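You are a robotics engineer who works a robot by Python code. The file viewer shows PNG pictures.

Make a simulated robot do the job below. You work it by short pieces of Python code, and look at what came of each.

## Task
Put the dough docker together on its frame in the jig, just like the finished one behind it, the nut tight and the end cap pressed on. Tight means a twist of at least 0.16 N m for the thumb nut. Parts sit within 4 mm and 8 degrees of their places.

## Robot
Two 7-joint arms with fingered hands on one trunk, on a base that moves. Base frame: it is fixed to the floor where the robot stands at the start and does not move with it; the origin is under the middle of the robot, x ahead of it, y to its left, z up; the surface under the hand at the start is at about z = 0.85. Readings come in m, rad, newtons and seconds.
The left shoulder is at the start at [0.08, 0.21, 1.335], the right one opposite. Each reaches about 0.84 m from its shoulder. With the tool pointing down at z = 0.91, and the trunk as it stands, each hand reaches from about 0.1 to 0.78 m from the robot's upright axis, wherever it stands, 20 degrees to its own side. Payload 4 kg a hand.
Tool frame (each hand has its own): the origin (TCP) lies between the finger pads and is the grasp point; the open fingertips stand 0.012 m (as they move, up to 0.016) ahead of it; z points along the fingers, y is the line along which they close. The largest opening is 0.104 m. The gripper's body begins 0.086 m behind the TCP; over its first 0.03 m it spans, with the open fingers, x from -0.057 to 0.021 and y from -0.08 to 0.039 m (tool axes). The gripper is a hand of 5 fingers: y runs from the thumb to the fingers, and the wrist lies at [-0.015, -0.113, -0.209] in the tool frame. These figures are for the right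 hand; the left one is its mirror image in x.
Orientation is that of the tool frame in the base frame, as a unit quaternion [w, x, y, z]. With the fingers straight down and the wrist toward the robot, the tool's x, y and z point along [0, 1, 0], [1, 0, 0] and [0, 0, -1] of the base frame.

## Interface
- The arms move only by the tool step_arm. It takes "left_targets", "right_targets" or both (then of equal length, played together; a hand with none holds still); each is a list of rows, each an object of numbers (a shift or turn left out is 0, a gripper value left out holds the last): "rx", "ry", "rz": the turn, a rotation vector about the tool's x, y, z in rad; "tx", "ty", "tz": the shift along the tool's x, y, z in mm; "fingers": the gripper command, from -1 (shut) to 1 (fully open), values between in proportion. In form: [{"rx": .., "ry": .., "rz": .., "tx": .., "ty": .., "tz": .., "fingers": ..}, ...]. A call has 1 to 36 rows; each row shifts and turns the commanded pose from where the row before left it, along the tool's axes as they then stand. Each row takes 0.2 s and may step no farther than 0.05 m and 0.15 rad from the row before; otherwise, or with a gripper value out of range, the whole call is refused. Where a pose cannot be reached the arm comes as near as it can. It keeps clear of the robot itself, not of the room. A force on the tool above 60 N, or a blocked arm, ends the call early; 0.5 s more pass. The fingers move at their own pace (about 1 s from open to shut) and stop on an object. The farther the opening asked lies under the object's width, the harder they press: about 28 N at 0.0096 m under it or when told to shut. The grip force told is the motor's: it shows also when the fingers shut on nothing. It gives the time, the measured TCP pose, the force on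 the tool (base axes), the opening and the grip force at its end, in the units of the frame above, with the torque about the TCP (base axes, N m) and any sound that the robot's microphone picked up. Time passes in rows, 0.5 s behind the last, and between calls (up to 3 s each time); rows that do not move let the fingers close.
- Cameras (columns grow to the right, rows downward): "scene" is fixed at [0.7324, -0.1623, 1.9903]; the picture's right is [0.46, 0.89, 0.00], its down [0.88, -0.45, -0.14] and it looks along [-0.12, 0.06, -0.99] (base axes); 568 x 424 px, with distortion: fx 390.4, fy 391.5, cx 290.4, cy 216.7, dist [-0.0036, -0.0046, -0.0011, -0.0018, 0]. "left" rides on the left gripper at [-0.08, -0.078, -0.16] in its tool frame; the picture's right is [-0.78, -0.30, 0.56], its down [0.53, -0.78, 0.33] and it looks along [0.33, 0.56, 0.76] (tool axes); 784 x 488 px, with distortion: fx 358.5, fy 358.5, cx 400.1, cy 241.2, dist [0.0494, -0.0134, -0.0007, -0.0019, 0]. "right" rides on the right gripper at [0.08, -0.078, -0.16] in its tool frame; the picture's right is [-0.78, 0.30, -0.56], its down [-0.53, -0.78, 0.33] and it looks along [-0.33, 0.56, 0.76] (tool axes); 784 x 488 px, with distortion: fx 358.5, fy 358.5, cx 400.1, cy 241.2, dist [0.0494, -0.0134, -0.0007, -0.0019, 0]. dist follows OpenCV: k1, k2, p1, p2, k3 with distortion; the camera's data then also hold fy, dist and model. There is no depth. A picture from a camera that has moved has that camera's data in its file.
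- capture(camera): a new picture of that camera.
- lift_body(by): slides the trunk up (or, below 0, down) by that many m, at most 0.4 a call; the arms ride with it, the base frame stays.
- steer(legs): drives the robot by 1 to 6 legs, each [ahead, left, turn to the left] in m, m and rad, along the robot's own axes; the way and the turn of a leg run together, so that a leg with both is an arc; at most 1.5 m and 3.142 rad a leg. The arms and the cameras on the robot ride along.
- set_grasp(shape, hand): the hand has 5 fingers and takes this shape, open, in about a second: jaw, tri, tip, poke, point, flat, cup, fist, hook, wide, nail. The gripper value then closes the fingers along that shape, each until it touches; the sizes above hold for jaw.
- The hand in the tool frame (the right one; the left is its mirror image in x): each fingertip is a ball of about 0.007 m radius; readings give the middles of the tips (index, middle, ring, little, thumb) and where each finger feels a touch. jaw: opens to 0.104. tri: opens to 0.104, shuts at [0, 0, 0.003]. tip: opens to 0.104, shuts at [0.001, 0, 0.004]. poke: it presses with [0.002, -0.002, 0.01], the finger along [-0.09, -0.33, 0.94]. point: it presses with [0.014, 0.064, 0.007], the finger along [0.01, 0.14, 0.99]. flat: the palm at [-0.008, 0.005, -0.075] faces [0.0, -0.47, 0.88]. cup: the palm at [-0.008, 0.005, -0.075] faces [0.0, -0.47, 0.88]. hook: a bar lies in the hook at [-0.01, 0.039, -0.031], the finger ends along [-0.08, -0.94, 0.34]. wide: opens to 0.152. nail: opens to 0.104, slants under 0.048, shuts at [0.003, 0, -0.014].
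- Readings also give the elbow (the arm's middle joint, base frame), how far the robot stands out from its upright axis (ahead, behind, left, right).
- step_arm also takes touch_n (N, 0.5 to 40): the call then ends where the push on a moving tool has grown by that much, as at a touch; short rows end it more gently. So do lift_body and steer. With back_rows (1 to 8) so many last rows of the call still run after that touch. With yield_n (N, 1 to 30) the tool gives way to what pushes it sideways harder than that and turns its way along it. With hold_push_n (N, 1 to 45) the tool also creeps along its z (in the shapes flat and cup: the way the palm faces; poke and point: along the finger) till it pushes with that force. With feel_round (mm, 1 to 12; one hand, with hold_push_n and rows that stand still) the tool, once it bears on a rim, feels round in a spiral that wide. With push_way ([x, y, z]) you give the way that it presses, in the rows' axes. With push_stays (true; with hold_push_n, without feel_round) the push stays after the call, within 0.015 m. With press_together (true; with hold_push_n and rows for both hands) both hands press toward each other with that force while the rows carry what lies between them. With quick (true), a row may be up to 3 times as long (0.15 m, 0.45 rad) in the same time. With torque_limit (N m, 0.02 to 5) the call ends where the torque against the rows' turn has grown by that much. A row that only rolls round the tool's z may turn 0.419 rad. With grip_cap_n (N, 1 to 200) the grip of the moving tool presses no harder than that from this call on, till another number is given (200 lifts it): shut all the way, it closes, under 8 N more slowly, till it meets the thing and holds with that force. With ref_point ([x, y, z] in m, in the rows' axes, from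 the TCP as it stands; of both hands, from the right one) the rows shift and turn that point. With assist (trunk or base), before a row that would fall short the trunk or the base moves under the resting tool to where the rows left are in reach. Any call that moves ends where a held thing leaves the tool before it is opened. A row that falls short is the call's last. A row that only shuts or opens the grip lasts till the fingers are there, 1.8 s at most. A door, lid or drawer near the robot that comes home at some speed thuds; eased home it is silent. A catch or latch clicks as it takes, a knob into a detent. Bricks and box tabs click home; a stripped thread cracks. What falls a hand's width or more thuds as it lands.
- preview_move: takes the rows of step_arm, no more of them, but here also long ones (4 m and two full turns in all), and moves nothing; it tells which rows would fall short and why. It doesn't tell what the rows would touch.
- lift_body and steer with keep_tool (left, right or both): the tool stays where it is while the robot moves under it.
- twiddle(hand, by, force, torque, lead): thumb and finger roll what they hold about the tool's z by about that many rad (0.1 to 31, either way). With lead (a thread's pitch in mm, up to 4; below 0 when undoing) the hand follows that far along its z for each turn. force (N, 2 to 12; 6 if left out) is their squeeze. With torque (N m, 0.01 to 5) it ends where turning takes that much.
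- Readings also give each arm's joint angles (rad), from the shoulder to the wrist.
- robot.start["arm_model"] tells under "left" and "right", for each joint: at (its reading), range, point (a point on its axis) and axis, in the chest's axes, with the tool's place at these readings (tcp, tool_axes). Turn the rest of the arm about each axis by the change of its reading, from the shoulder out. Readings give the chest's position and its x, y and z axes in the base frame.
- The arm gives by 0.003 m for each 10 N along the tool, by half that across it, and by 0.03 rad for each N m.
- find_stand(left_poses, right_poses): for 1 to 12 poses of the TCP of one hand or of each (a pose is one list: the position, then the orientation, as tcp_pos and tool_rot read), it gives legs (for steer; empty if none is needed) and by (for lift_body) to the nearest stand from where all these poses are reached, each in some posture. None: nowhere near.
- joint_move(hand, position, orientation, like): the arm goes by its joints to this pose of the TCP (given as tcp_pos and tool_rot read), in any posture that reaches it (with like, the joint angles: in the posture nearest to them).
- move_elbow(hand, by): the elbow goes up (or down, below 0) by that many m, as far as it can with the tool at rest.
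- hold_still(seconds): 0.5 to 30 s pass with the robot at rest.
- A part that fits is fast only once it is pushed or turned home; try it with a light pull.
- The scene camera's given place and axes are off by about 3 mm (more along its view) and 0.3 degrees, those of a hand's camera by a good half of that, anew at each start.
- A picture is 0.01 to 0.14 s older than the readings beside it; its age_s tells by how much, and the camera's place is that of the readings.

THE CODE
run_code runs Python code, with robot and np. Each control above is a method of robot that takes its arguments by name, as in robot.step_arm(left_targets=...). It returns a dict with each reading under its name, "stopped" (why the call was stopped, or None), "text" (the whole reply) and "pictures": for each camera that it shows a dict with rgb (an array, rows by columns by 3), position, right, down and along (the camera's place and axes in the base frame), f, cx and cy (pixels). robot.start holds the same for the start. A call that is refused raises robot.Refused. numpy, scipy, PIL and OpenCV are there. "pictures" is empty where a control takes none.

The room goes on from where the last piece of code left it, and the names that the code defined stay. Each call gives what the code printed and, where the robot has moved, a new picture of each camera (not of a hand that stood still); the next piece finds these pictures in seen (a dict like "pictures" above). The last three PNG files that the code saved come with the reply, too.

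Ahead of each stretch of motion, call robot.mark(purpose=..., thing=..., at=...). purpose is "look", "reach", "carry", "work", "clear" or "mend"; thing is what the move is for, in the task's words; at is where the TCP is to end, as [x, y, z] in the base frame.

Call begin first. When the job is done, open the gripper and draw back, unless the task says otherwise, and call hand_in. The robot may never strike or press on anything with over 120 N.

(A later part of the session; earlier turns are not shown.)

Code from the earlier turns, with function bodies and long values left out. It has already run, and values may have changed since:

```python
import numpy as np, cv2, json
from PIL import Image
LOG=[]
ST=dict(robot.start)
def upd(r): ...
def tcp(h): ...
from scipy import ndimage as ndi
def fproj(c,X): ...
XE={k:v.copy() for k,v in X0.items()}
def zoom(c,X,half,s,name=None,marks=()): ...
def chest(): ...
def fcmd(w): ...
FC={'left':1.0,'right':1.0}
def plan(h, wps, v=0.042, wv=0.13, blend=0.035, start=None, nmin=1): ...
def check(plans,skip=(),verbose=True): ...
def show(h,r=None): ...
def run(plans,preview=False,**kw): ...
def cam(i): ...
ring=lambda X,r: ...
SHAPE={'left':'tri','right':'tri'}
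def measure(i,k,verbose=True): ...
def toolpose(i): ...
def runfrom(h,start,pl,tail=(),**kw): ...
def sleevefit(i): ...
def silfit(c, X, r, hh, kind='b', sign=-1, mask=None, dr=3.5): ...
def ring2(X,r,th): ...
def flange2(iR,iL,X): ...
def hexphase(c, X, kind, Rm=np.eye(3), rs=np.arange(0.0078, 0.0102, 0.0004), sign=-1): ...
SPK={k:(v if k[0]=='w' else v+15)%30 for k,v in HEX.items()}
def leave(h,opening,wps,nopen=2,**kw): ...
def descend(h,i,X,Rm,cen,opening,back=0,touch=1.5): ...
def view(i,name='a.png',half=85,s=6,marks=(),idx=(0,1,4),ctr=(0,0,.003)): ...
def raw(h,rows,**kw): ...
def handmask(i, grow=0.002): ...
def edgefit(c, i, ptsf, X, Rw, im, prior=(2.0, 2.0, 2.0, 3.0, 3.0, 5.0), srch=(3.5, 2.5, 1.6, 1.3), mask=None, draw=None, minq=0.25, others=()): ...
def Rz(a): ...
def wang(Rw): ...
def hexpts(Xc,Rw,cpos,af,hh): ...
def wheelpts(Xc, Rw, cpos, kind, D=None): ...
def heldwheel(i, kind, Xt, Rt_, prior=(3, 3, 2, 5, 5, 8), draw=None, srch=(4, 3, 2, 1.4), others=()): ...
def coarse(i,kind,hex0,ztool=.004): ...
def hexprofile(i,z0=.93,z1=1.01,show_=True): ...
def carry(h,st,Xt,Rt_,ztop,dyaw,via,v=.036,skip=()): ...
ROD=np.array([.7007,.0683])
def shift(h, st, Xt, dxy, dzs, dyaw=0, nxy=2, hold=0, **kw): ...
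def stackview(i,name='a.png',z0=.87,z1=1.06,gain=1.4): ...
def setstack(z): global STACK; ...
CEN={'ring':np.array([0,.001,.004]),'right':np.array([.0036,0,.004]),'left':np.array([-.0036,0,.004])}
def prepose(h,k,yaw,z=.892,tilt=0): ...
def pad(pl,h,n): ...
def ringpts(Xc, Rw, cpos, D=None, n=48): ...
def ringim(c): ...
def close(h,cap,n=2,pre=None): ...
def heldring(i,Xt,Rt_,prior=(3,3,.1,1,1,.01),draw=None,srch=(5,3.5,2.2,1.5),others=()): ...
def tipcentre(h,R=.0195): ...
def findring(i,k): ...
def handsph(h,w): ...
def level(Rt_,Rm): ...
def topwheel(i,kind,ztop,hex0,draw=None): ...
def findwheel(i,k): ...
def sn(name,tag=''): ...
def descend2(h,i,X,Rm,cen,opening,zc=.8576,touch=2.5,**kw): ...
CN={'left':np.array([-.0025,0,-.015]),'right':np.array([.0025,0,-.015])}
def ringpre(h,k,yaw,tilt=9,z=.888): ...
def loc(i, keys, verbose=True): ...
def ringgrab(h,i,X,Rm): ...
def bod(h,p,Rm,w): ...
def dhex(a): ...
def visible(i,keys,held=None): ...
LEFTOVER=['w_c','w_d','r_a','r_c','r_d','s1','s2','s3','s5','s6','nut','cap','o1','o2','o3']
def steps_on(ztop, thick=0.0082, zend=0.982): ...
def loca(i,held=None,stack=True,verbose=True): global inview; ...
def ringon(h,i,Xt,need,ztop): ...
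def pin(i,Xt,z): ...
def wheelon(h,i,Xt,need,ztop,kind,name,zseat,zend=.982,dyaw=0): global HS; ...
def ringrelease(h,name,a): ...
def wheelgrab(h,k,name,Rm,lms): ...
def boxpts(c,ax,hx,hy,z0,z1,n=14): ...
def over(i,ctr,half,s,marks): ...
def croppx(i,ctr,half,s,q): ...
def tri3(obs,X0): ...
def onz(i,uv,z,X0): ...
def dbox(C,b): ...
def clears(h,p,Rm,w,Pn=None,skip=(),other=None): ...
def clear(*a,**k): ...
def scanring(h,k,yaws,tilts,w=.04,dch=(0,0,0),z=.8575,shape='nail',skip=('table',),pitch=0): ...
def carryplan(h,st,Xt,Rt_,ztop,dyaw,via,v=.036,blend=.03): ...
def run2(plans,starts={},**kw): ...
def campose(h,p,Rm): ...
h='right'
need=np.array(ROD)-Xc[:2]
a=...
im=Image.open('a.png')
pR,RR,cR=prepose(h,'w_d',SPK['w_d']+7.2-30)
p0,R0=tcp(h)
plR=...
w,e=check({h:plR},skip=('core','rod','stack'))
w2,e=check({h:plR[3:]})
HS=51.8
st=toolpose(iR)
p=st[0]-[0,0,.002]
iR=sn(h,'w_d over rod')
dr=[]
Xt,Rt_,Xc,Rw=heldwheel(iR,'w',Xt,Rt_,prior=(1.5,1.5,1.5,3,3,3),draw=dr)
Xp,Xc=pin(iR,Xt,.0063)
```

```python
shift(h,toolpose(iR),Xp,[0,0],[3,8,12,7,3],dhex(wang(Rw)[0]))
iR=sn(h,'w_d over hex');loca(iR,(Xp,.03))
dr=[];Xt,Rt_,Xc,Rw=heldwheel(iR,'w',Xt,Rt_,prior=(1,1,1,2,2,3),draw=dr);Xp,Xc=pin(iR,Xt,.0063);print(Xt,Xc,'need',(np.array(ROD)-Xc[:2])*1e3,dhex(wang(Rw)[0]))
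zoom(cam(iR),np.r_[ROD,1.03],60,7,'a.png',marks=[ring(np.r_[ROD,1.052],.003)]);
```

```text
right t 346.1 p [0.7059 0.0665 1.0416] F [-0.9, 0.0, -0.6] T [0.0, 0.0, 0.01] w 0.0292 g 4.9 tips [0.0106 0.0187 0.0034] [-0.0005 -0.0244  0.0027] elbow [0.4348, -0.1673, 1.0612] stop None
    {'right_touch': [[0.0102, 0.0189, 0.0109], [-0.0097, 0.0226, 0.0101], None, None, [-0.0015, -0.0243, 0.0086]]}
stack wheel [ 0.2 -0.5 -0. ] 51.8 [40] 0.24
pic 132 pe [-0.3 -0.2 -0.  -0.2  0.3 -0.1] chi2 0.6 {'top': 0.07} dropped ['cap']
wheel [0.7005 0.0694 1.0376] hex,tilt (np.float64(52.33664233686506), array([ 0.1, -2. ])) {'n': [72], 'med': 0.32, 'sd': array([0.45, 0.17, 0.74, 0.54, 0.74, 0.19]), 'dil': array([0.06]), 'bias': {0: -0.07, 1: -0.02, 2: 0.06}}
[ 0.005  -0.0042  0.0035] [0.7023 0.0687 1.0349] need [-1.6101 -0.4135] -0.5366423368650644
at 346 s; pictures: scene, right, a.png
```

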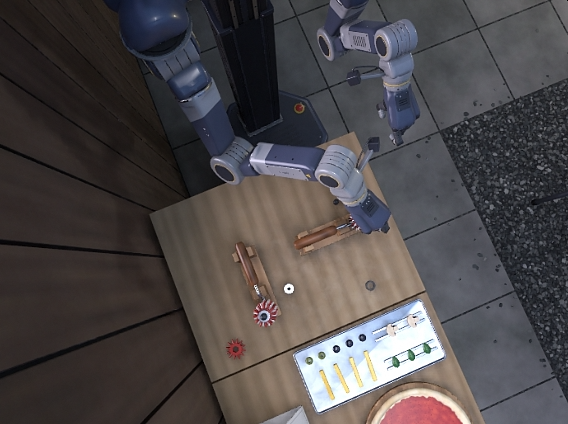

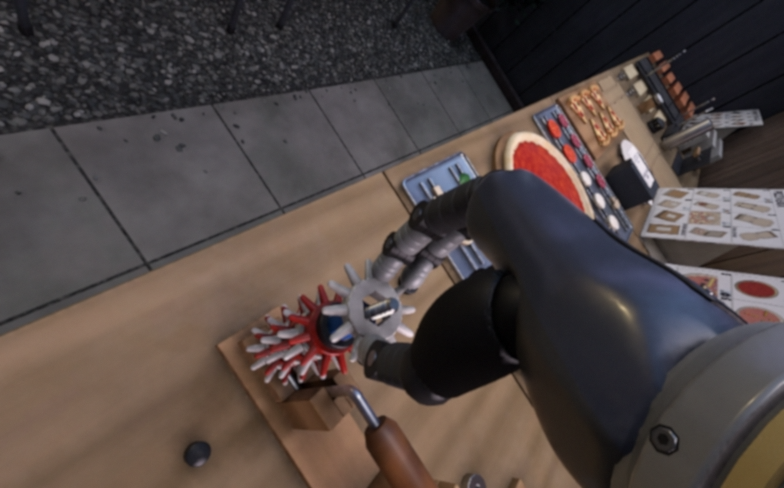

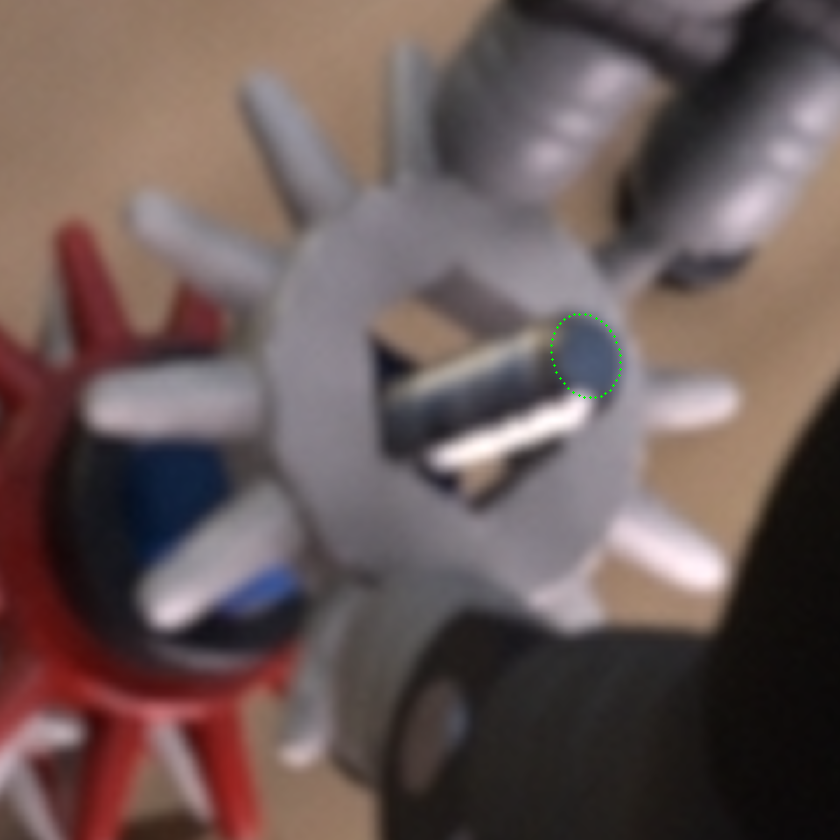

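```python
iR,ok=wheelon(h,iR,Xp,[-.0014,-.0005],Xc[2],'w','fourth white spiked wheel',1.0044,zend=1.007);print(ok,HS)
```

```text
right t 349.2 p [0.7056 0.066  1.0132] F [0.0, -0.1, -0.4] T [-0.01, -0.03, -0.03] w 0.0292 g 5.0 tips [0.0106 0.0187 0.0034] [-0.0005 -0.0244  0.0027] elbow [0.419, -0.1715, 1.0505] stop None
    {'right_touch': [[0.0096, 0.0193, 0.0113], [-0.0097, 0.0229, 0.0099], None, None, [-0.0015, -0.0237, 0.009]]}
wheel [0.7017 0.0676 1.0057] hex,tilt (np.float64(52.16386279491053), array([0.5, 0.1])) {'n': [59], 'med': 0.24, 'sd': array([0.4 , 0.16, 0.68, 0.49, 0.61, 0.25]), 'dil': array([0.42]), 'bias': {0: 0.09, 1: 0.03, 2: -0.06}}
right t 350.2 p [0.7055 0.066  1.0135] F [0.1, -0.6, 0.3] T [-0.02, 0.02, 0.01] w 0.076 g 0.0 tips [0.0087 0.0443 0.0039] [ 0.0002 -0.0456  0.0025] elbow [0.419, -0.1715, 1.0505] stop None
pic 134 pe [-0.5  1.  -0.8  1.7  1.1  0.3] chi2 7.5 {'cap': 0.07} dropped []
top wheel [0.701  0.0672 1.003 ] (np.float64(50.85669110805539), array([ 0. , -0.2])) [59] 0.29
True 50.85669110805539
at 350 s; pictures: scene, right, a.png
```

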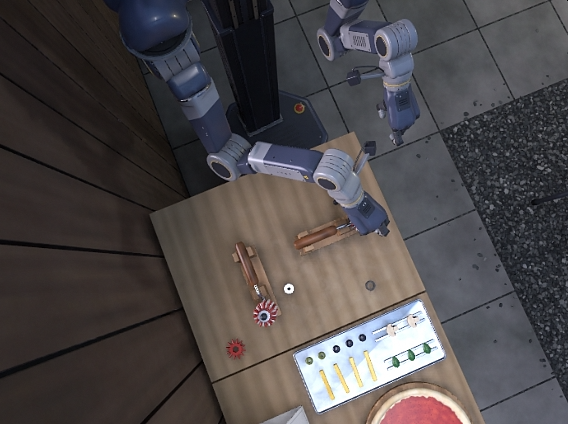

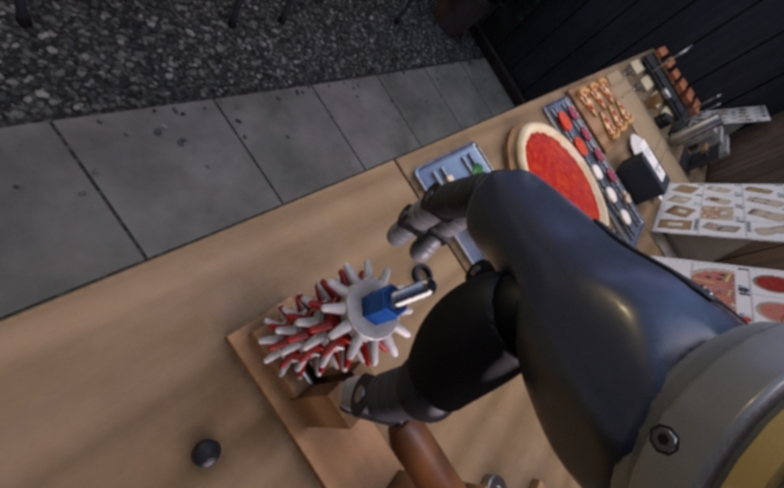

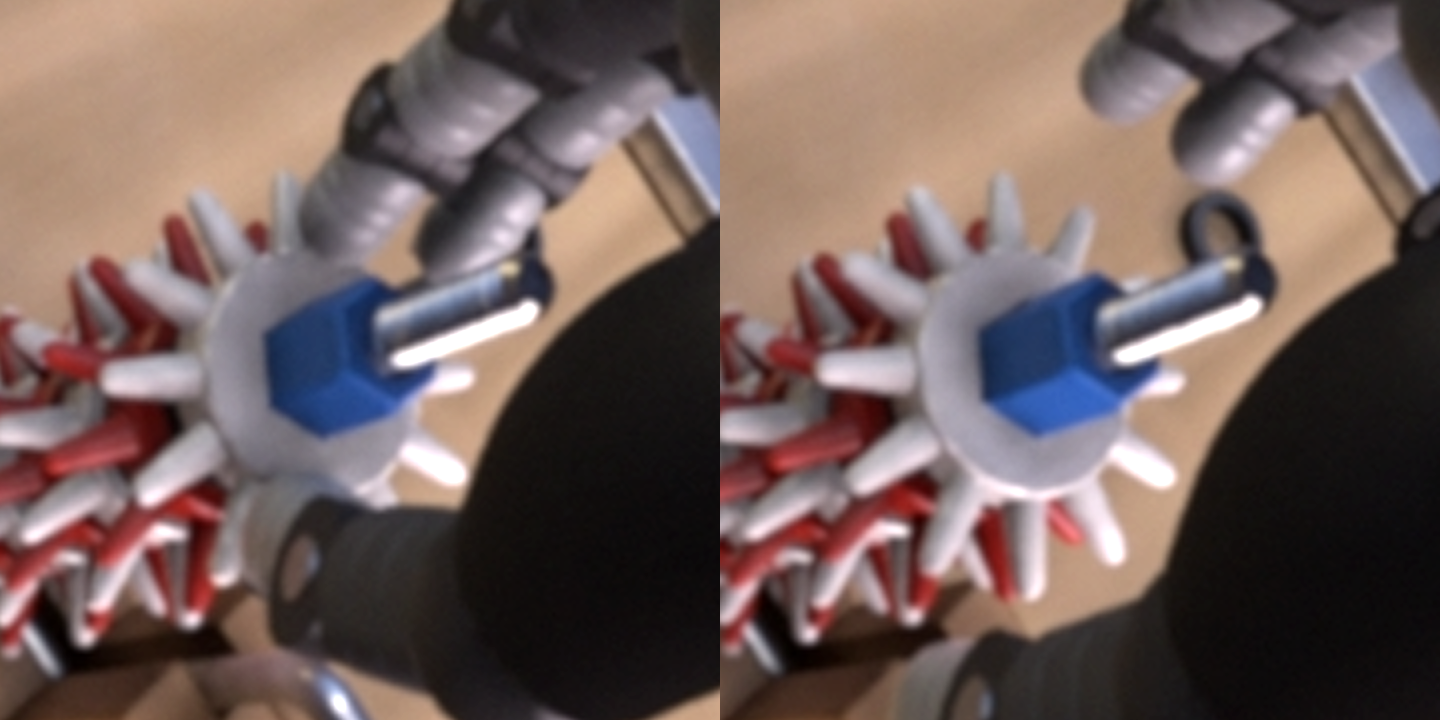

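```python
setstack(1.005);HS=51.3;h='right'
scanring(h,'s6',[-5,3,10],[9],dch=(0,0,-.05));scanring(h,'s6',[3],[9],dch=(0,0,-.05),w=.104,z=.897)
pR,RR=ringpre(h,'s6',3,9,z=.897);p0,R0=tcp(h)
plR=plan(h,[(p0+[0,0,.085],R0,.075),(np.array([.84,.025,1.075]),RR,.06),(pR+[0,0,.12],RR,.055),(pR+[0,0,.05],RR,.055)],v=.038,blend=.025)
w,e=check({h:plR},skip=('core','rod','stack'));w2,e=check({h:plR[3:]})
assert min(w[h][0],w2[h][0])>.015 and e<.001
robot.mark(purpose='reach',thing='seventh spacer ring',at=[float(v) for v in pR-[0,0,.04]])
run({h:plR})
r=upd(robot.lift_body(by=-.05));LOG.append(r);show(h);show('left');print(chest()[0])
upd(robot.set_grasp(shape='nail',hand=h));SHAPE[h]='nail';FC[h]=1
raw(h,[dict(fingers=fcmd(.038))],grip_cap_n=12)
iR=sn(h,'s6 pre');loc(iR,['o1','o2']);XR=findring(iR,'s6')
p,Rm=toolpose(iR);print('cen now',p+Rm@CN[h])
zoom(cam(iR),XR,50,6,'a.png',marks=[ring(XR,.0136),ring(XR,.0098)]);
```

```text
r s6 t 9  | -5:e0.4 41 | 3:e0.4 42 | 10:e0.4 44
r s6 t 9  | 3:e0.5 67
clearance {'right': (0.067, 'bend', 'tip', 0)} ik 0.0 rows 12
clearance {'right': (0.035, 'rod', 'tip', 0)} ik 0.0 rows 9
right t 353.0 p [0.8817 0.0198 0.9325] F [-0.5, 0.2, 1.5] T [0.03, 0.0, -0.02] w 0.0541 g 0.0 tips [0.0093 0.0347 0.0037] [-0.0003 -0.0346  0.0028] elbow [0.4861, -0.1456, 1.1184] stop None
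   off [ 0.  -1.1  0.7] mm [-0.08 -0.09  0.24] deg
    {"right joints allow a turn about the tool's z of": [0.698, -0.698]}
right t 354.2 p [0.882  0.0196 0.8843] F [-0.4, -0.1, 0.0] T [0.02, 0.01, 0.0] w 0.0547 g 0.0 tips [0.0093 0.0347 0.0037] [-0.0003 -0.0346  0.0028] elbow [0.4898, -0.1472, 1.0721] stop None
left t 354.2 p [0.5284 0.2217 0.9783] F [0.8, 0.0, 0.1] T [-0.06, -0.01, 0.0] w 0.0449 g 0.1 tips [-0.0003  0.03   -0.0137] [-0.0028 -0.0301 -0.0152] elbow [0.2349, 0.2374, 0.9468] stop None
[0.1719 0.0297 1.2452]
right t 356.9 p [0.881  0.0218 0.8815] F [0.1, -0.3, -1.3] T [0.03, -0.01, 0.0] w 0.0379 g 0.1 tips [ 0.0012  0.025  -0.0136] [ 0.0008 -0.0276 -0.0157] elbow [0.4898, -0.1472, 1.0721] stop None
no landmarks
s6 [0.8784 0.0194 0.8585] 0.38 [60]
cen now [0.8815 0.0211 0.8983]
at 357 s; pictures: scene, right, left, a.png
```

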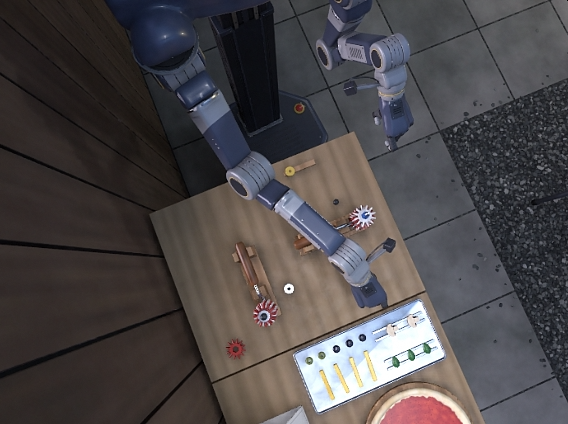

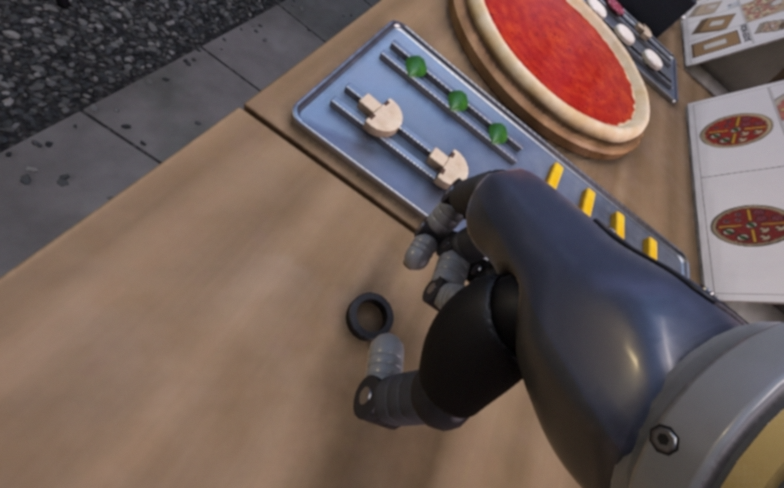

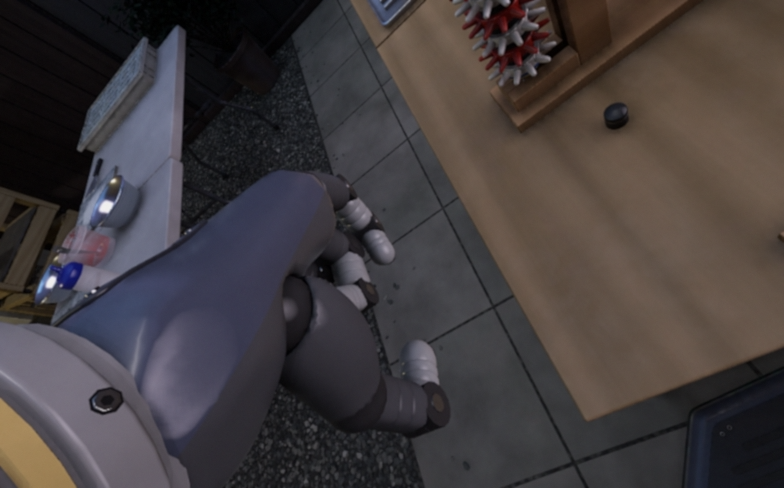

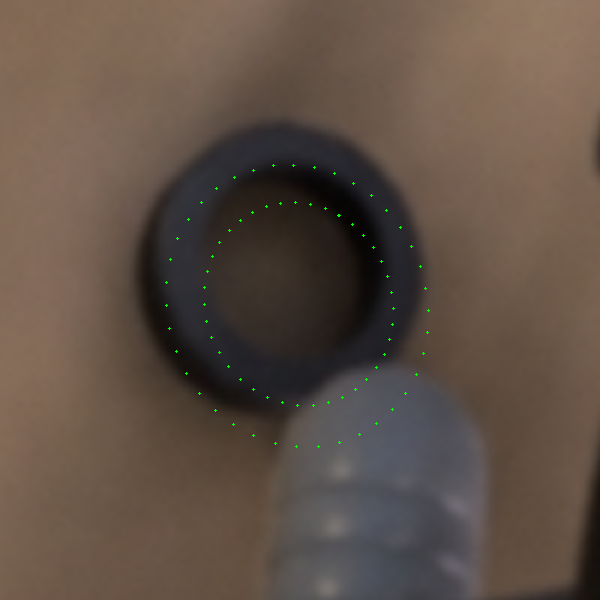

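```python
c=cam(iR);XR,R_,info=edgefit(c,iR,ringpts,np.r_[XE['s6'][:2]+[.001,.001],.8585],np.eye(3),ringim(c),prior=(3,3,.02,.02,.02,.02),mask=handmask(iR),minq=.15);print(XR,XE['s6'],info)
zoom(cam(iR),XR,50,6,'a.png',marks=[ring(XR,.0136),ring(XR,.0098)]);
```

```text
[0.8823 0.0215 0.8585] [0.8817 0.0211 0.8536] {'n': [72], 'med': 0.25, 'sd': array([0.06, 0.07, 0.02, 0.02, 0.02, 0.02]), 'dil': array([-0.2]), 'bias': {0: 0.01, 1: -0.04, 2: 0.05, 3: 0.07}}
at 357 s; pictures: a.png
```

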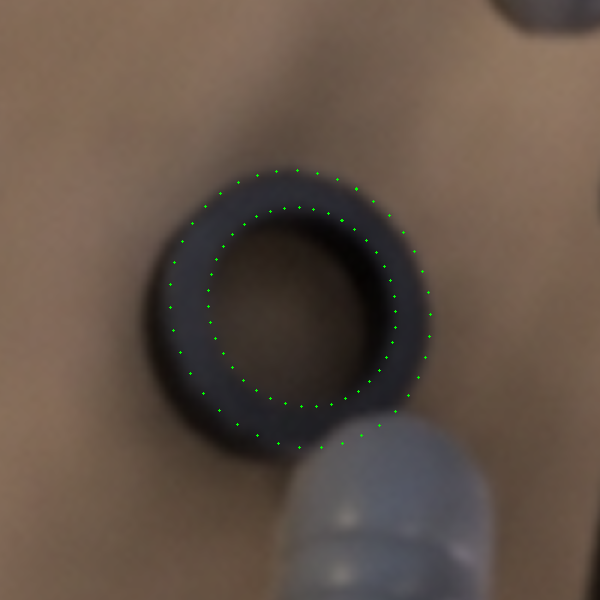

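```python
robot.mark(purpose='reach',thing='seventh spacer ring',at=[.8823,.0215,.8425])
iR=ringgrab(h,iR,XR+[0,.0005,0],RR)
LEFTOVER.remove('s6')
view(iR,'b.png',half=60,s=5,idx=(0,4),ctr=(0,0,-.012))
p,Rm=toolpose(iR)
Xt,Rt_,Xc,Rw=heldring(iR,Rm.T@(np.r_[XR[:2],.8585]-p),Rm.T,prior=(3,3,.1,1,1,.01));print(Xt)
assert abs(Xt[0]-.003)<.002 and abs(ST[h+'_width']-.022)<.002 and ST[h+'_grip_force']>3.5
robot.mark(purpose='carry',thing='seventh spacer ring',at=[.70,.066,1.053])
carry(h,(p,Rm),Xt,Rt_,1.068,6,[(p+[0,0,.06],0),(np.array([.83,.03,1.05]),.6)],v=.034)
iR=sn(h,'s6 over rod');loca(iR,(Xt,.016))
dr=[];Xt,Rt_,Xc,Rw=heldring(iR,Xt,Rt_,prior=(2,2,.3,6,6,.01),draw=dr);print(Xt,'need',(np.array(ROD)-Xc[:2])*1e3)
Image.fromarray(dr[0]).save('a.png')
```

```text
right t 360.0 p [0.8822 0.0208 0.843 ] F [0.5, -0.2, 0.0] T [0.0, -0.02, 0.02] w 0.0383 g 0.0 tips [ 0.0012  0.025  -0.0136] [ 0.0008 -0.0276 -0.0157] elbow [0.4915, -0.1384, 1.0702] stop stopped in row 12 (right hand): the force on the tool changed by as much as was asked; the commanded pose now lies on the row's line, as far along as the tool got
    {'right_touch': [None, None, None, None, [-0.0025, -0.0258, -0.0069]]}
tip z 0.8565 0.8588 [None, None, None, None, [-0.0025, -0.0258, -0.0069]]
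right t 362.1 p [0.8822 0.021  0.8428] F [-0.2, -0.3, 2.9] T [0.0, -0.01, -0.05] w 0.0222 g 5.5 tips [ 0.003   0.0176 -0.0142] [ 0.0021 -0.0206 -0.015 ] elbow [0.488, -0.138, 1.0717] stop None
    {'right_touch': [[0.0029, 0.0135, -0.0107], None, None, None, [0.0007, -0.0138, -0.0118]]}
ring [0.8832 0.0233 0.8585] tilt [ 0.5 -0.5] {'n': [58], 'med': 0.28, 'sd': array([0.08, 0.1 , 0.1 , 0.78, 0.55, 0.01]), 'dil': array([-0.35]), 'bias': {0: 0.04, 1: 0.1, 2: 0.07, 3: -0.06}}
[ 0.0029 -0.0007 -0.0156]
clearance {'right': (0.013, 'rod', 'tip', 11)} ik 0.0002 rows 13
right t 365.1 p [0.6993 0.0658 1.053 ] F [0.2, -0.3, 0.3] T [-0.01, 0.0, 0.0] w 0.0221 g 4.9 tips [ 0.0017  0.018  -0.0141] [ 0.0021 -0.0206 -0.015 ] elbow [0.4611, -0.1488, 1.0315] stop None
    {'right_touch': [[0.0016, 0.0123, -0.012], None, None, None, [0.0005, -0.0141, -0.0134]]}
stack wheel [0.  0.7 0. ] 50.9 [46] 0.24
pic 137 pe [ 0.5  0.2 -0.2  1.1 -0.8  1.7] chi2 6.3 {'cap': 0.16, 'top': 0.32} dropped []
ring [0.6974 0.0657 1.0697] tilt [-1.3  1.5] {'n': [64], 'med': 0.22, 'sd': array([0.16, 0.1 , 0.3 , 0.63, 0.6 , 0.01]), 'dil': array([-0.46]), 'bias': {0: 0.06, 1: -0.21, 2: -0.1, 3: 0.12}}
[ 0.0029 -0.0012 -0.0156] need [3.3408 2.6034]
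at 365 s; pictures: scene, right, b.png, a.png
```

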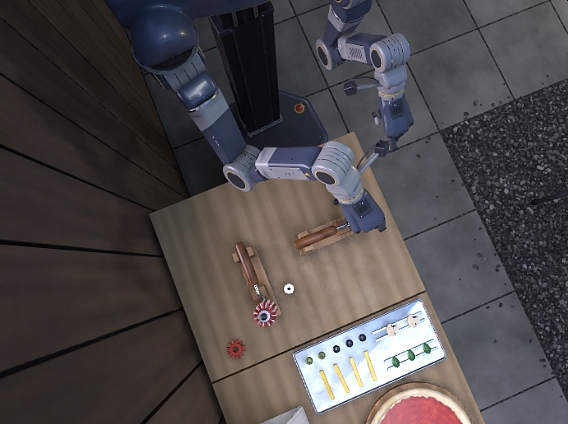

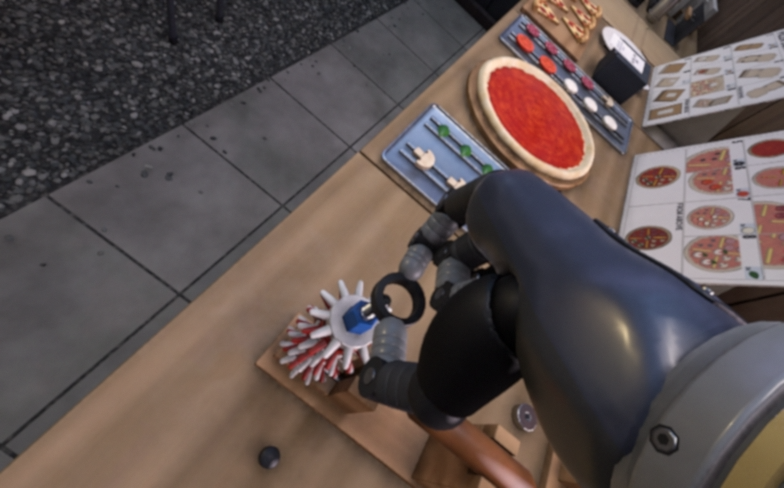

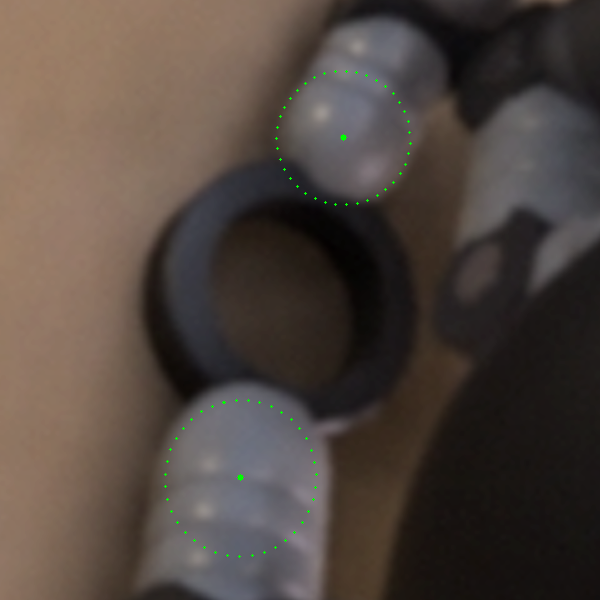

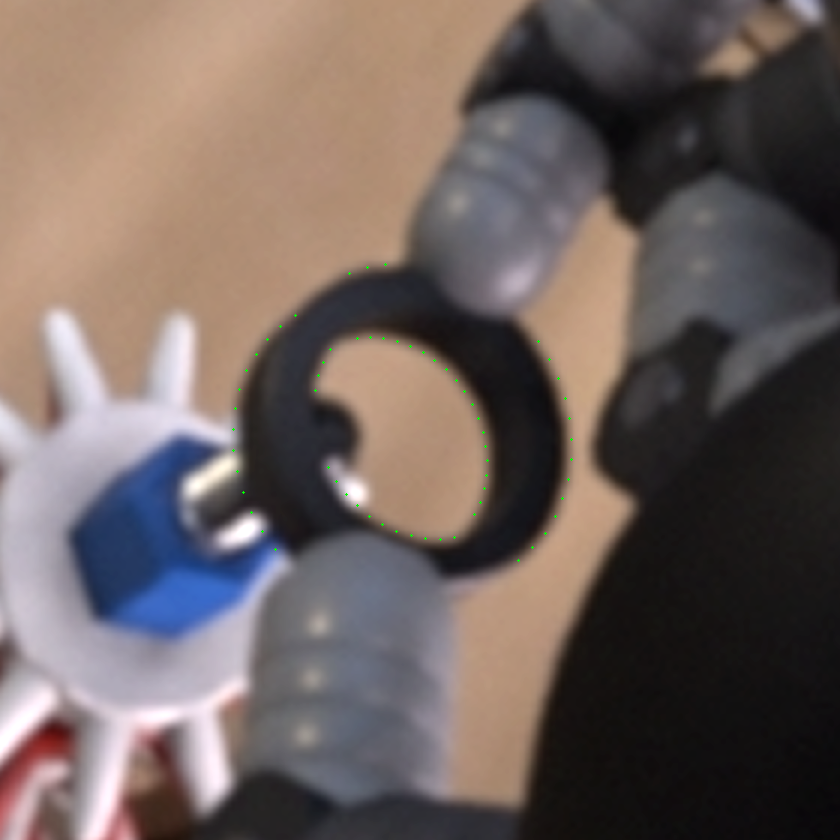

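```python
def ringon(h,i,Xt,need,ztop,zend=1.011):
    gap=(ztop-.0085-1.0235)*1e3;s=[max(gap,.2)]+[1,1,1,1.2,1.5,2,3];rest=(ztop-zend)*1e3-sum(s);n=int(np.ceil(rest/3));s+=[rest/n]*n
    r=shift(h,toolpose(i),Xt,need,s,0,nxy=1,touch_n=2.5)
    j=sn(h,'ring on hex');a=zoom(cam(j),np.r_[ROD,.99],90,4)[0];Image.fromarray(a).save('a.png')
    return j,(not r['stopped']) and ST[h+'_grip_force']>2 and abs(ST[h+'_width']-.022)<.003,a
need=np.array(ROD)-Xc[:2]
shift(h,toolpose(iR),Xt,need*.8,[1,4,11,11,6,2],0)
iR=sn(h,'s6 over hex');loca(iR,(Xt,.016))
Xt,Rt_,Xc,Rw=heldring(iR,Xt,Rt_,prior=(1,1,.3,3,3,.01));need=np.array(ROD)-Xc[:2];print(Xt,'need',need*1e3)
zoom(cam(iR),np.r_[ROD,1.03],50,6,'b.png',marks=[ring(np.r_[ROD,1.052],.003),ring(Xc,.0136)])
if np.linalg.norm(need)<.0025 and abs(Xt[2]+.0153)<.001 and np.abs(wang(Rw)[1]).max()<5:
    iR,ok,a=ringon(h,iR,Xt,need*.85,Xc[2],zend=1.0155);print(ok)
    if ok:iR=ringrelease(h,'seventh spacer ring',a)
```

```text
right t 366.6 p [0.7025 0.068  1.0159] F [0.3, -0.2, 0.1] T [0.01, -0.01, 0.02] w 0.0221 g 5.1 tips [ 0.0017  0.018  -0.0141] [ 0.0021 -0.0206 -0.015 ] elbow [0.4415, -0.1544, 1.0166] stop None
    {'right_touch': [[0.0014, 0.013, -0.012], None, None, None, [0.0, -0.013, -0.0136]]}
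stack wheel [ 0.4  0.9 -0. ] 50.6 [38] 0.29
pic 138 pe [ 0.4  0.7 -0.1  0.6 -0.4  0.1] chi2 2.4 {'top': 0.13} dropped []
ring [0.7003 0.0685 1.0319] tilt [-2.6  1.6] {'n': [40], 'med': 0.17, 'sd': array([0.2 , 0.13, 0.31, 0.85, 1.09, 0.01]), 'dil': array([-0.35]), 'bias': {0: 0.07, 1: -0.39, 2: 0.08, 3: 0.04}}
[ 0.003  -0.0014 -0.0157] need [ 0.4371 -0.1693]
right t 369.0 p [0.704  0.0664 0.9994] F [-0.4, 0.5, 1.1] T [-0.01, -0.01, 0.02] w 0.0221 g 4.8 tips [ 0.0017  0.018  -0.0141] [ 0.0021 -0.0206 -0.015 ] elbow [0.4328, -0.1553, 1.0066] stop None
    {'right_touch': [[0.0015, 0.0131, -0.0122], None, None, None, [0.0008, -0.0148, -0.0128]]}
True
right t 370.5 p [0.7038 0.0664 0.9993] F [0.1, 0.3, -0.5] T [0.01, 0.0, -0.02] w 0.0402 g 0.0 tips [ 0.0014  0.0269 -0.0133] [ 0.0009 -0.0279 -0.0152] elbow [0.4328, -0.1553, 1.0066] stop None
at 371 s; pictures: scene, right, b.png, a.png
```

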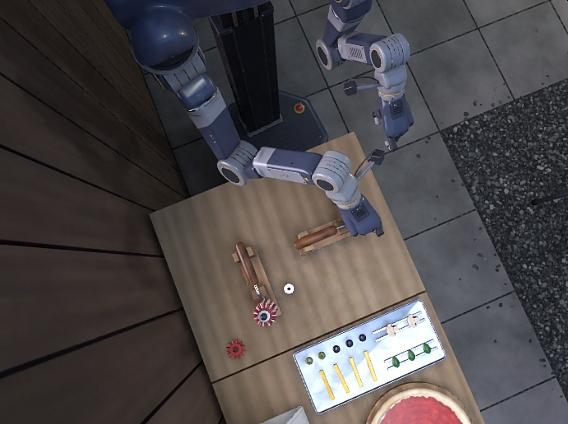

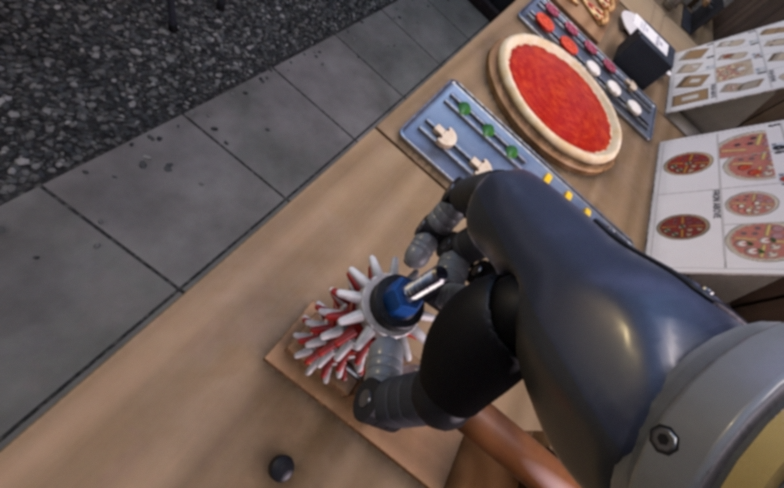

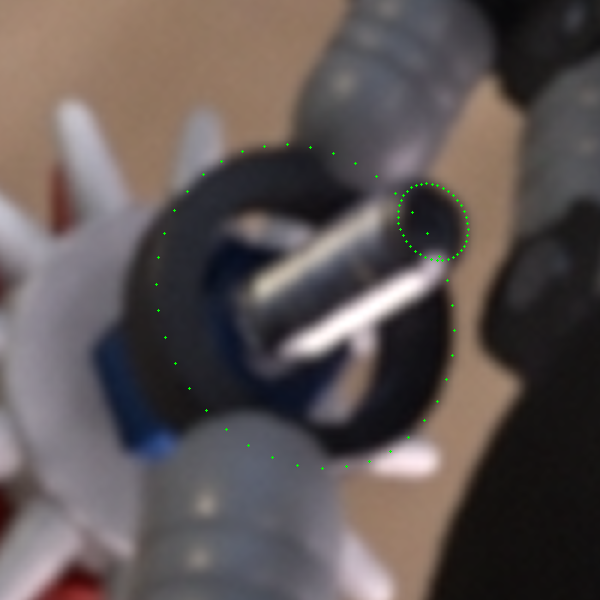

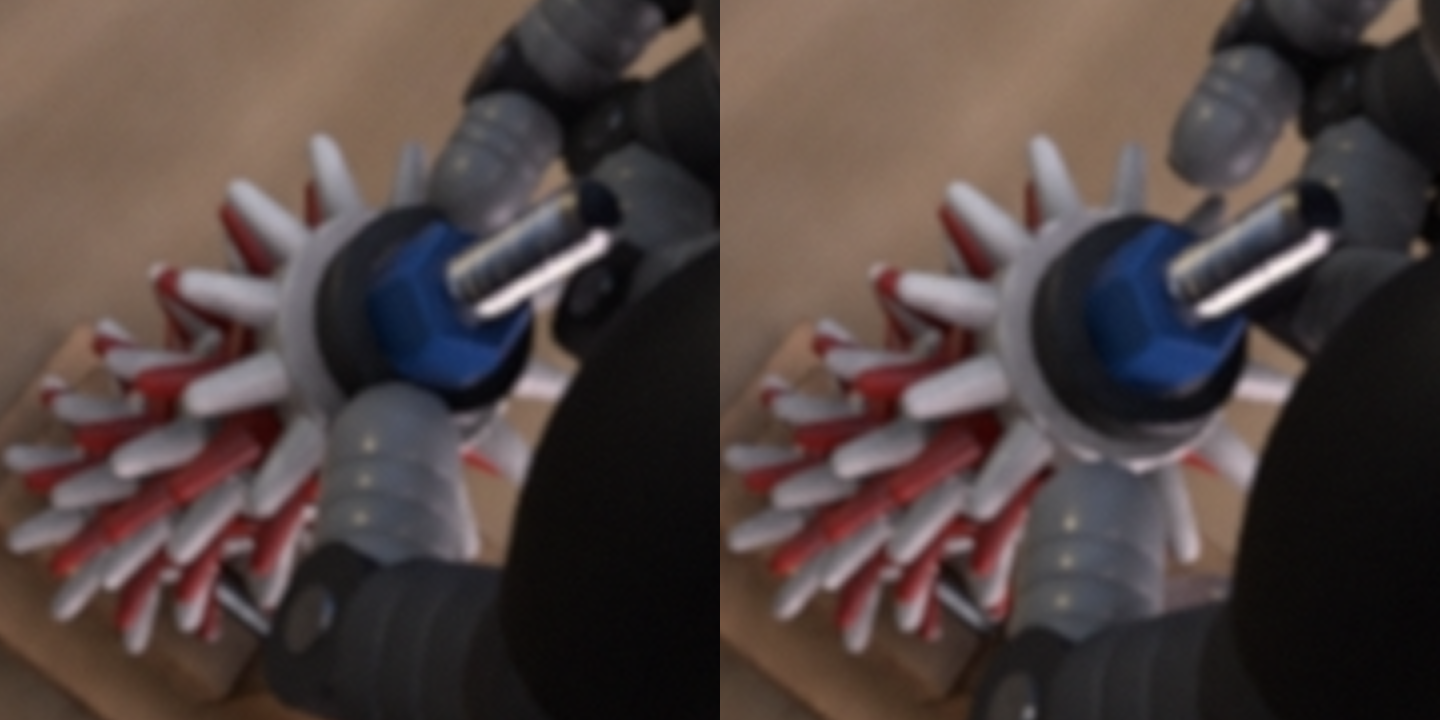

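```python
wl=np.array([[x,-0.49-0.075*(x-0.52),.85] for x in np.arange(.45,1.1,.005)])
def full(i,marks,gain=2.0):
    c=cam(i);im=np.clip(c['rgb']*gain,0,255).astype(np.uint8).copy()
    for m in marks:
        for q in fproj(c,m[(m-c['position'])@c['along']>.05]):
            if np.isfinite(q).all() and abs(q).max()<2000:cv2.circle(im,(int(q[0]),int(q[1])),1,(0,255,0),-1)
    return im
Image.fromarray(np.vstack([full(117,[wl,ring(np.r_[XE['r_d'][:2],.855],.029)]),full(104,[wl,ring(np.r_[XE['r_d'][:2],.855],.029)])])).save('a.png')
setstack(1.013);h='right'
old=SHAPE[h];SHAPE[h]='tri'
for yw in(-3,0,3,6):
  for t in(0,-3,-5):
    pR,RR,cR=prepose(h,'r_d',yw,z=.8576,tilt=t);B,Pn,e=bod(h,pR,RR,.076);print(yw,t,round(e,4),clears(h,pR,RR,.076,Pn,('table',))[:3])
SHAPE[h]=old
```

```text
-3 0 0.0001 [(0.01, 'roller', 'cam'), (0.015, 'rollertop', 'cam'), (0.024, 'mcap', 'cam')]
-3 -3 0.0 [(0.001, 'roller', 'cam'), (0.006, 'rollertop', 'cam'), (0.015, 'mcap', 'cam')]
-3 -5 0.0 [(-0.005, 'roller', 'cam'), (0.001, 'rollertop', 'cam'), (0.01, 'mcap', 'cam')]
0 0 0.0001 [(0.016, 'roller', 'cam'), (0.021, 'rollertop', 'cam'), (0.024, 'wall', 'wrist')]
0 -3 0.0001 [(0.007, 'roller', 'cam'), (0.012, 'rollertop', 'cam'), (0.022, 'mcap', 'cam')]
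0 -5 0.0 [(0.001, 'roller', 'cam'), (0.007, 'rollertop', 'cam'), (0.017, 'mcap', 'cam')]
3 0 0.0029 [(0.018, 'wall', 'wrist'), (0.021, 'roller', 'cam'), (0.027, 'rollertop', 'cam')]
3 -3 0.0 [(0.012, 'roller', 'cam'), (0.019, 'rollertop', 'cam'), (0.028, 'mcap', 'cam')]
3 -5 0.0001 [(0.007, 'roller', 'cam'), (0.014, 'rollertop', 'cam'), (0.024, 'mcap', 'cam')]
6 0 0.0061 [(0.012, 'wall', 'wrist'), (0.027, 'roller', 'cam'), (0.033, 'rollertop', 'cam')]
6 -3 0.0011 [(0.018, 'roller', 'cam'), (0.023, 'wall', 'wrist'), (0.025, 'rollertop', 'cam')]
6 -5 0.0 [(0.013, 'roller', 'cam'), (0.021, 'rollertop', 'cam'), (0.03, 'wall', 'wrist')]
at 371 s; pictures: a.png
```

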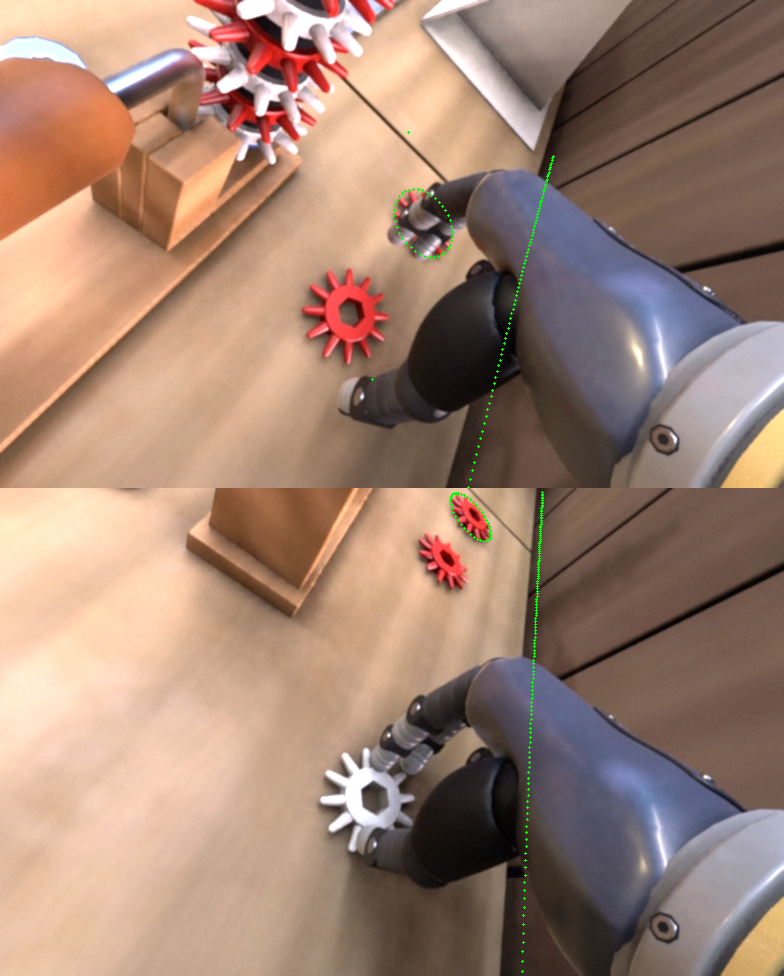

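```python
ch,Rch=chest()
def seam(i,a,b,w=7):
    im=ndi.gaussian_filter(cam(i)['rgb'].astype(float).mean(2),1.0);P=[]
    for t in np.linspace(0,1,12):
        x=int(a[0]+(b[0]-a[0])*t);y=int(a[1]+(b[1]-a[1])*t);col=im[y-w:y+w+1,x];k=col.argmin();wt=np.maximum(0,np.median(col)-col)**2;P.append((x,y-w+(wt*np.arange(len(col))).sum()/wt.sum()))
    return np.array(P)
def rays(i,uv):
    c=cam(i);K=np.array([[c['f'],0,c['cx']],[0,c.get('fy',c['f']),c['cy']],[0,0,1]]);n=cv2.undistortPoints(uv[:,None].astype(float),K,np.array(c['dist']))[:,0]
    d=n[:,:1]*c['right']+n[:,1:]*c['down']+c['along'];return c['position'],d/np.linalg.norm(d,axis=1)[:,None]
Image.fromarray(np.vstack([np.hstack([full(i,[])[:,392:] for i in(82,104,117,118)]),np.hstack([full(i,[])[:,392:] for i in(69,76,103,83)])])).save('a.png')
```

```text
at 371 s; pictures: a.png
```

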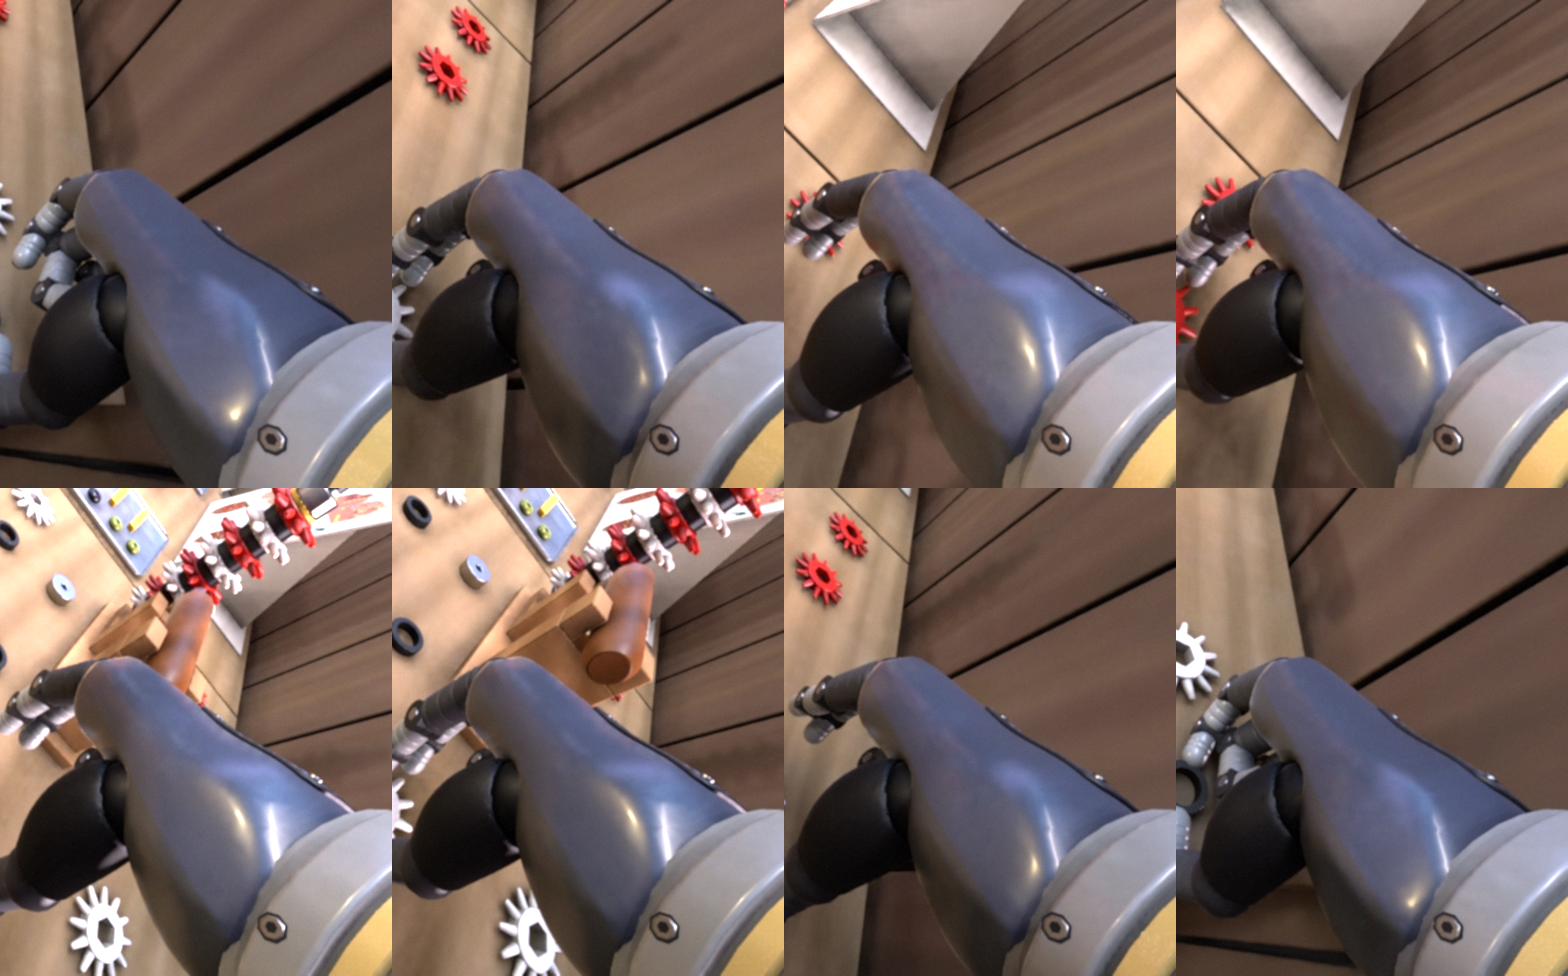

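```python
S=[(82,(590,190),(775,77)),(82,(490,96),(570,12)),(104,(580,181),(775,87)),(104,(545,94),(660,18)),(117,(680,271),(775,252)),(117,(575,183),(775,99)),(117,(570,121),(740,20)),(69,(675,252),(778,225)),(69,(648,191),(778,139))]
L_=[]
for i,a,b in S:
    o,d=rays(i,seam(i,a,b));az=np.degrees(np.arctan2(d[:,1],d[:,0]));u=np.array([np.cos(np.radians(np.median(az))),np.sin(np.radians(np.median(az)))])
    xs=[]
    for off in(.02,0,-.02):
        t=(-0.49+off-0.075*(o[0]-.52)-o[1])/(u[1]+.075*u[0]);xs.append(round(o[0]+t*u[0],3))
    print(i,o.round(3),np.median(az).round(2),az.std().round(2),xs)
```

```text
82 [ 0.404 -0.28   1.052] -59.77 0.03 [np.float64(0.515), np.float64(0.527), np.float64(0.539)]
82 [ 0.404 -0.28   1.052] -37.78 0.13 [np.float64(0.664), np.float64(0.692), np.float64(0.721)]
104 [ 0.465 -0.277  1.022] -44.94 0.03 [np.float64(0.67), np.float64(0.692), np.float64(0.713)]
104 [ 0.465 -0.277  1.022] -31.38 0.2 [np.float64(0.818), np.float64(0.856), np.float64(0.893)]
117 [ 0.679 -0.311  1.053] -49.25 0.04 [np.float64(0.837), np.float64(0.855), np.float64(0.873)]
117 [ 0.679 -0.311  1.053] -33.14 0.52 [np.float64(0.975), np.float64(1.01), np.float64(1.044)]
117 [ 0.679 -0.311  1.053] -24.42 0.42 [np.float64(1.13), np.float64(1.183), np.float64(1.236)]
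69 [ 0.444 -0.169  1.053] -40.12 0.01 [np.float64(0.829), np.float64(0.855), np.float64(0.881)]
69 [ 0.444 -0.169  1.053] -31.96 0.01 [np.float64(0.983), np.float64(1.019), np.float64(1.055)]
at 371 s; pictures: none, as the robot has not moved
```

```python
pR,RR,cR=prepose(h,'r_d',SPK['r_d']+7.2-30-.5);p0,R0=tcp(h)
plR=plan(h,[(p0+[0,0,.09],R0,.04),(np.array([.705,-.18,1.10]),RR,.05),(np.array([.735,-.37,1.06]),RR,.06),(pR+[-.012,.002,.085],RR,.07),(pR+[0,0,.045],RR,.076)],v=.042,blend=.03)
w,e=check({h:plR},skip=('core','rod','stack'));w2,e=check({h:plR[3:]});assert min(w[h][0],w2[h][0])>.015 and e<.001
pl2=plan(h,[(pR,RR,.076),(pR-[0,0,.036],RR,.076)],v=.01,start=plR[-1][:2]);run({h:plR+pl2},preview=True)
```

```text
clearance {'right': (0.019, 'wall', 'wrist', 17)} ik 0.0001 rows 19
clearance {'right': (0.019, 'wall', 'wrist', 14)} ik 0.0001 rows 16
every row is in reach
right fingertips at the last pose, as now bent (base frame): [[0.889, -0.401, 0.872], [0.859, -0.412, 0.905], [0.856, -0.428, 0.914], [0.855, -0.439, 0.92], [0.834, -0.403, 0.873]]
at 371 s; pictures: scene
```

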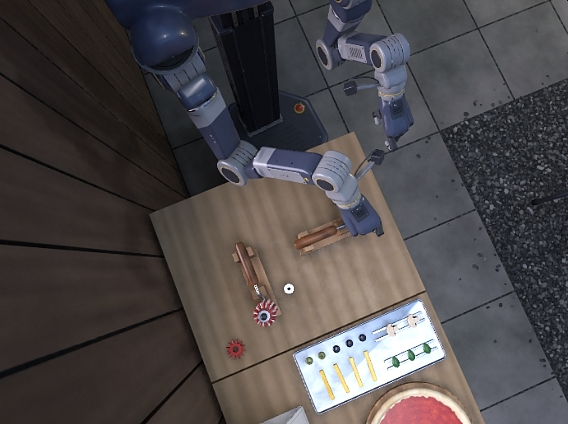

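```python
robot.mark(purpose='reach',thing='fourth red spiked wheel',at=[float(v) for v in pR-[0,0,.034]])
run({h:plR})
upd(robot.set_grasp(shape='tri',hand=h));SHAPE[h]='tri';FC[h]=1
iR=sn(h,'r_d above');loc(iR,['r_d']);XW,hx=findwheel(iR,'r_d')
p,Rm=toolpose(iR);print(p+Rm@CEN[h],XW)
iS=sn('scene','r_d above');zoom(cam(iS),np.array([.8,-.36,1.0]),70,6,'a.png');
```

```text
right t 375.3 p [ 0.8622 -0.4031  0.9387] F [-0.5, -0.3, -0.2] T [-0.01, 0.02, -0.02] w 0.0749 g 0.0 tips [0.0002 0.0455 0.0046] [-0.0008 -0.0453  0.0034] elbow [0.475, -0.3058, 1.0859] stop None
   off [-1.3  2.4 -2.3] mm [0.22 0.08 0.09] deg
    {"right joints allow a turn about the tool's z of": [1.396, -0.349]}
pic 141 pe [ 0.6 -0.5  0.2 -0.6 -0.8  0.1] chi2 2.5 {'r_d': 0.05} dropped []
r_d [-0.0197 -0.0392 -0.0023] 40.72776272542414 [108] 0.34
[ 0.8623 -0.3992  0.9345] [ 0.8633 -0.4016  0.8582]
at 376 s; pictures: scene, right, a.png
```

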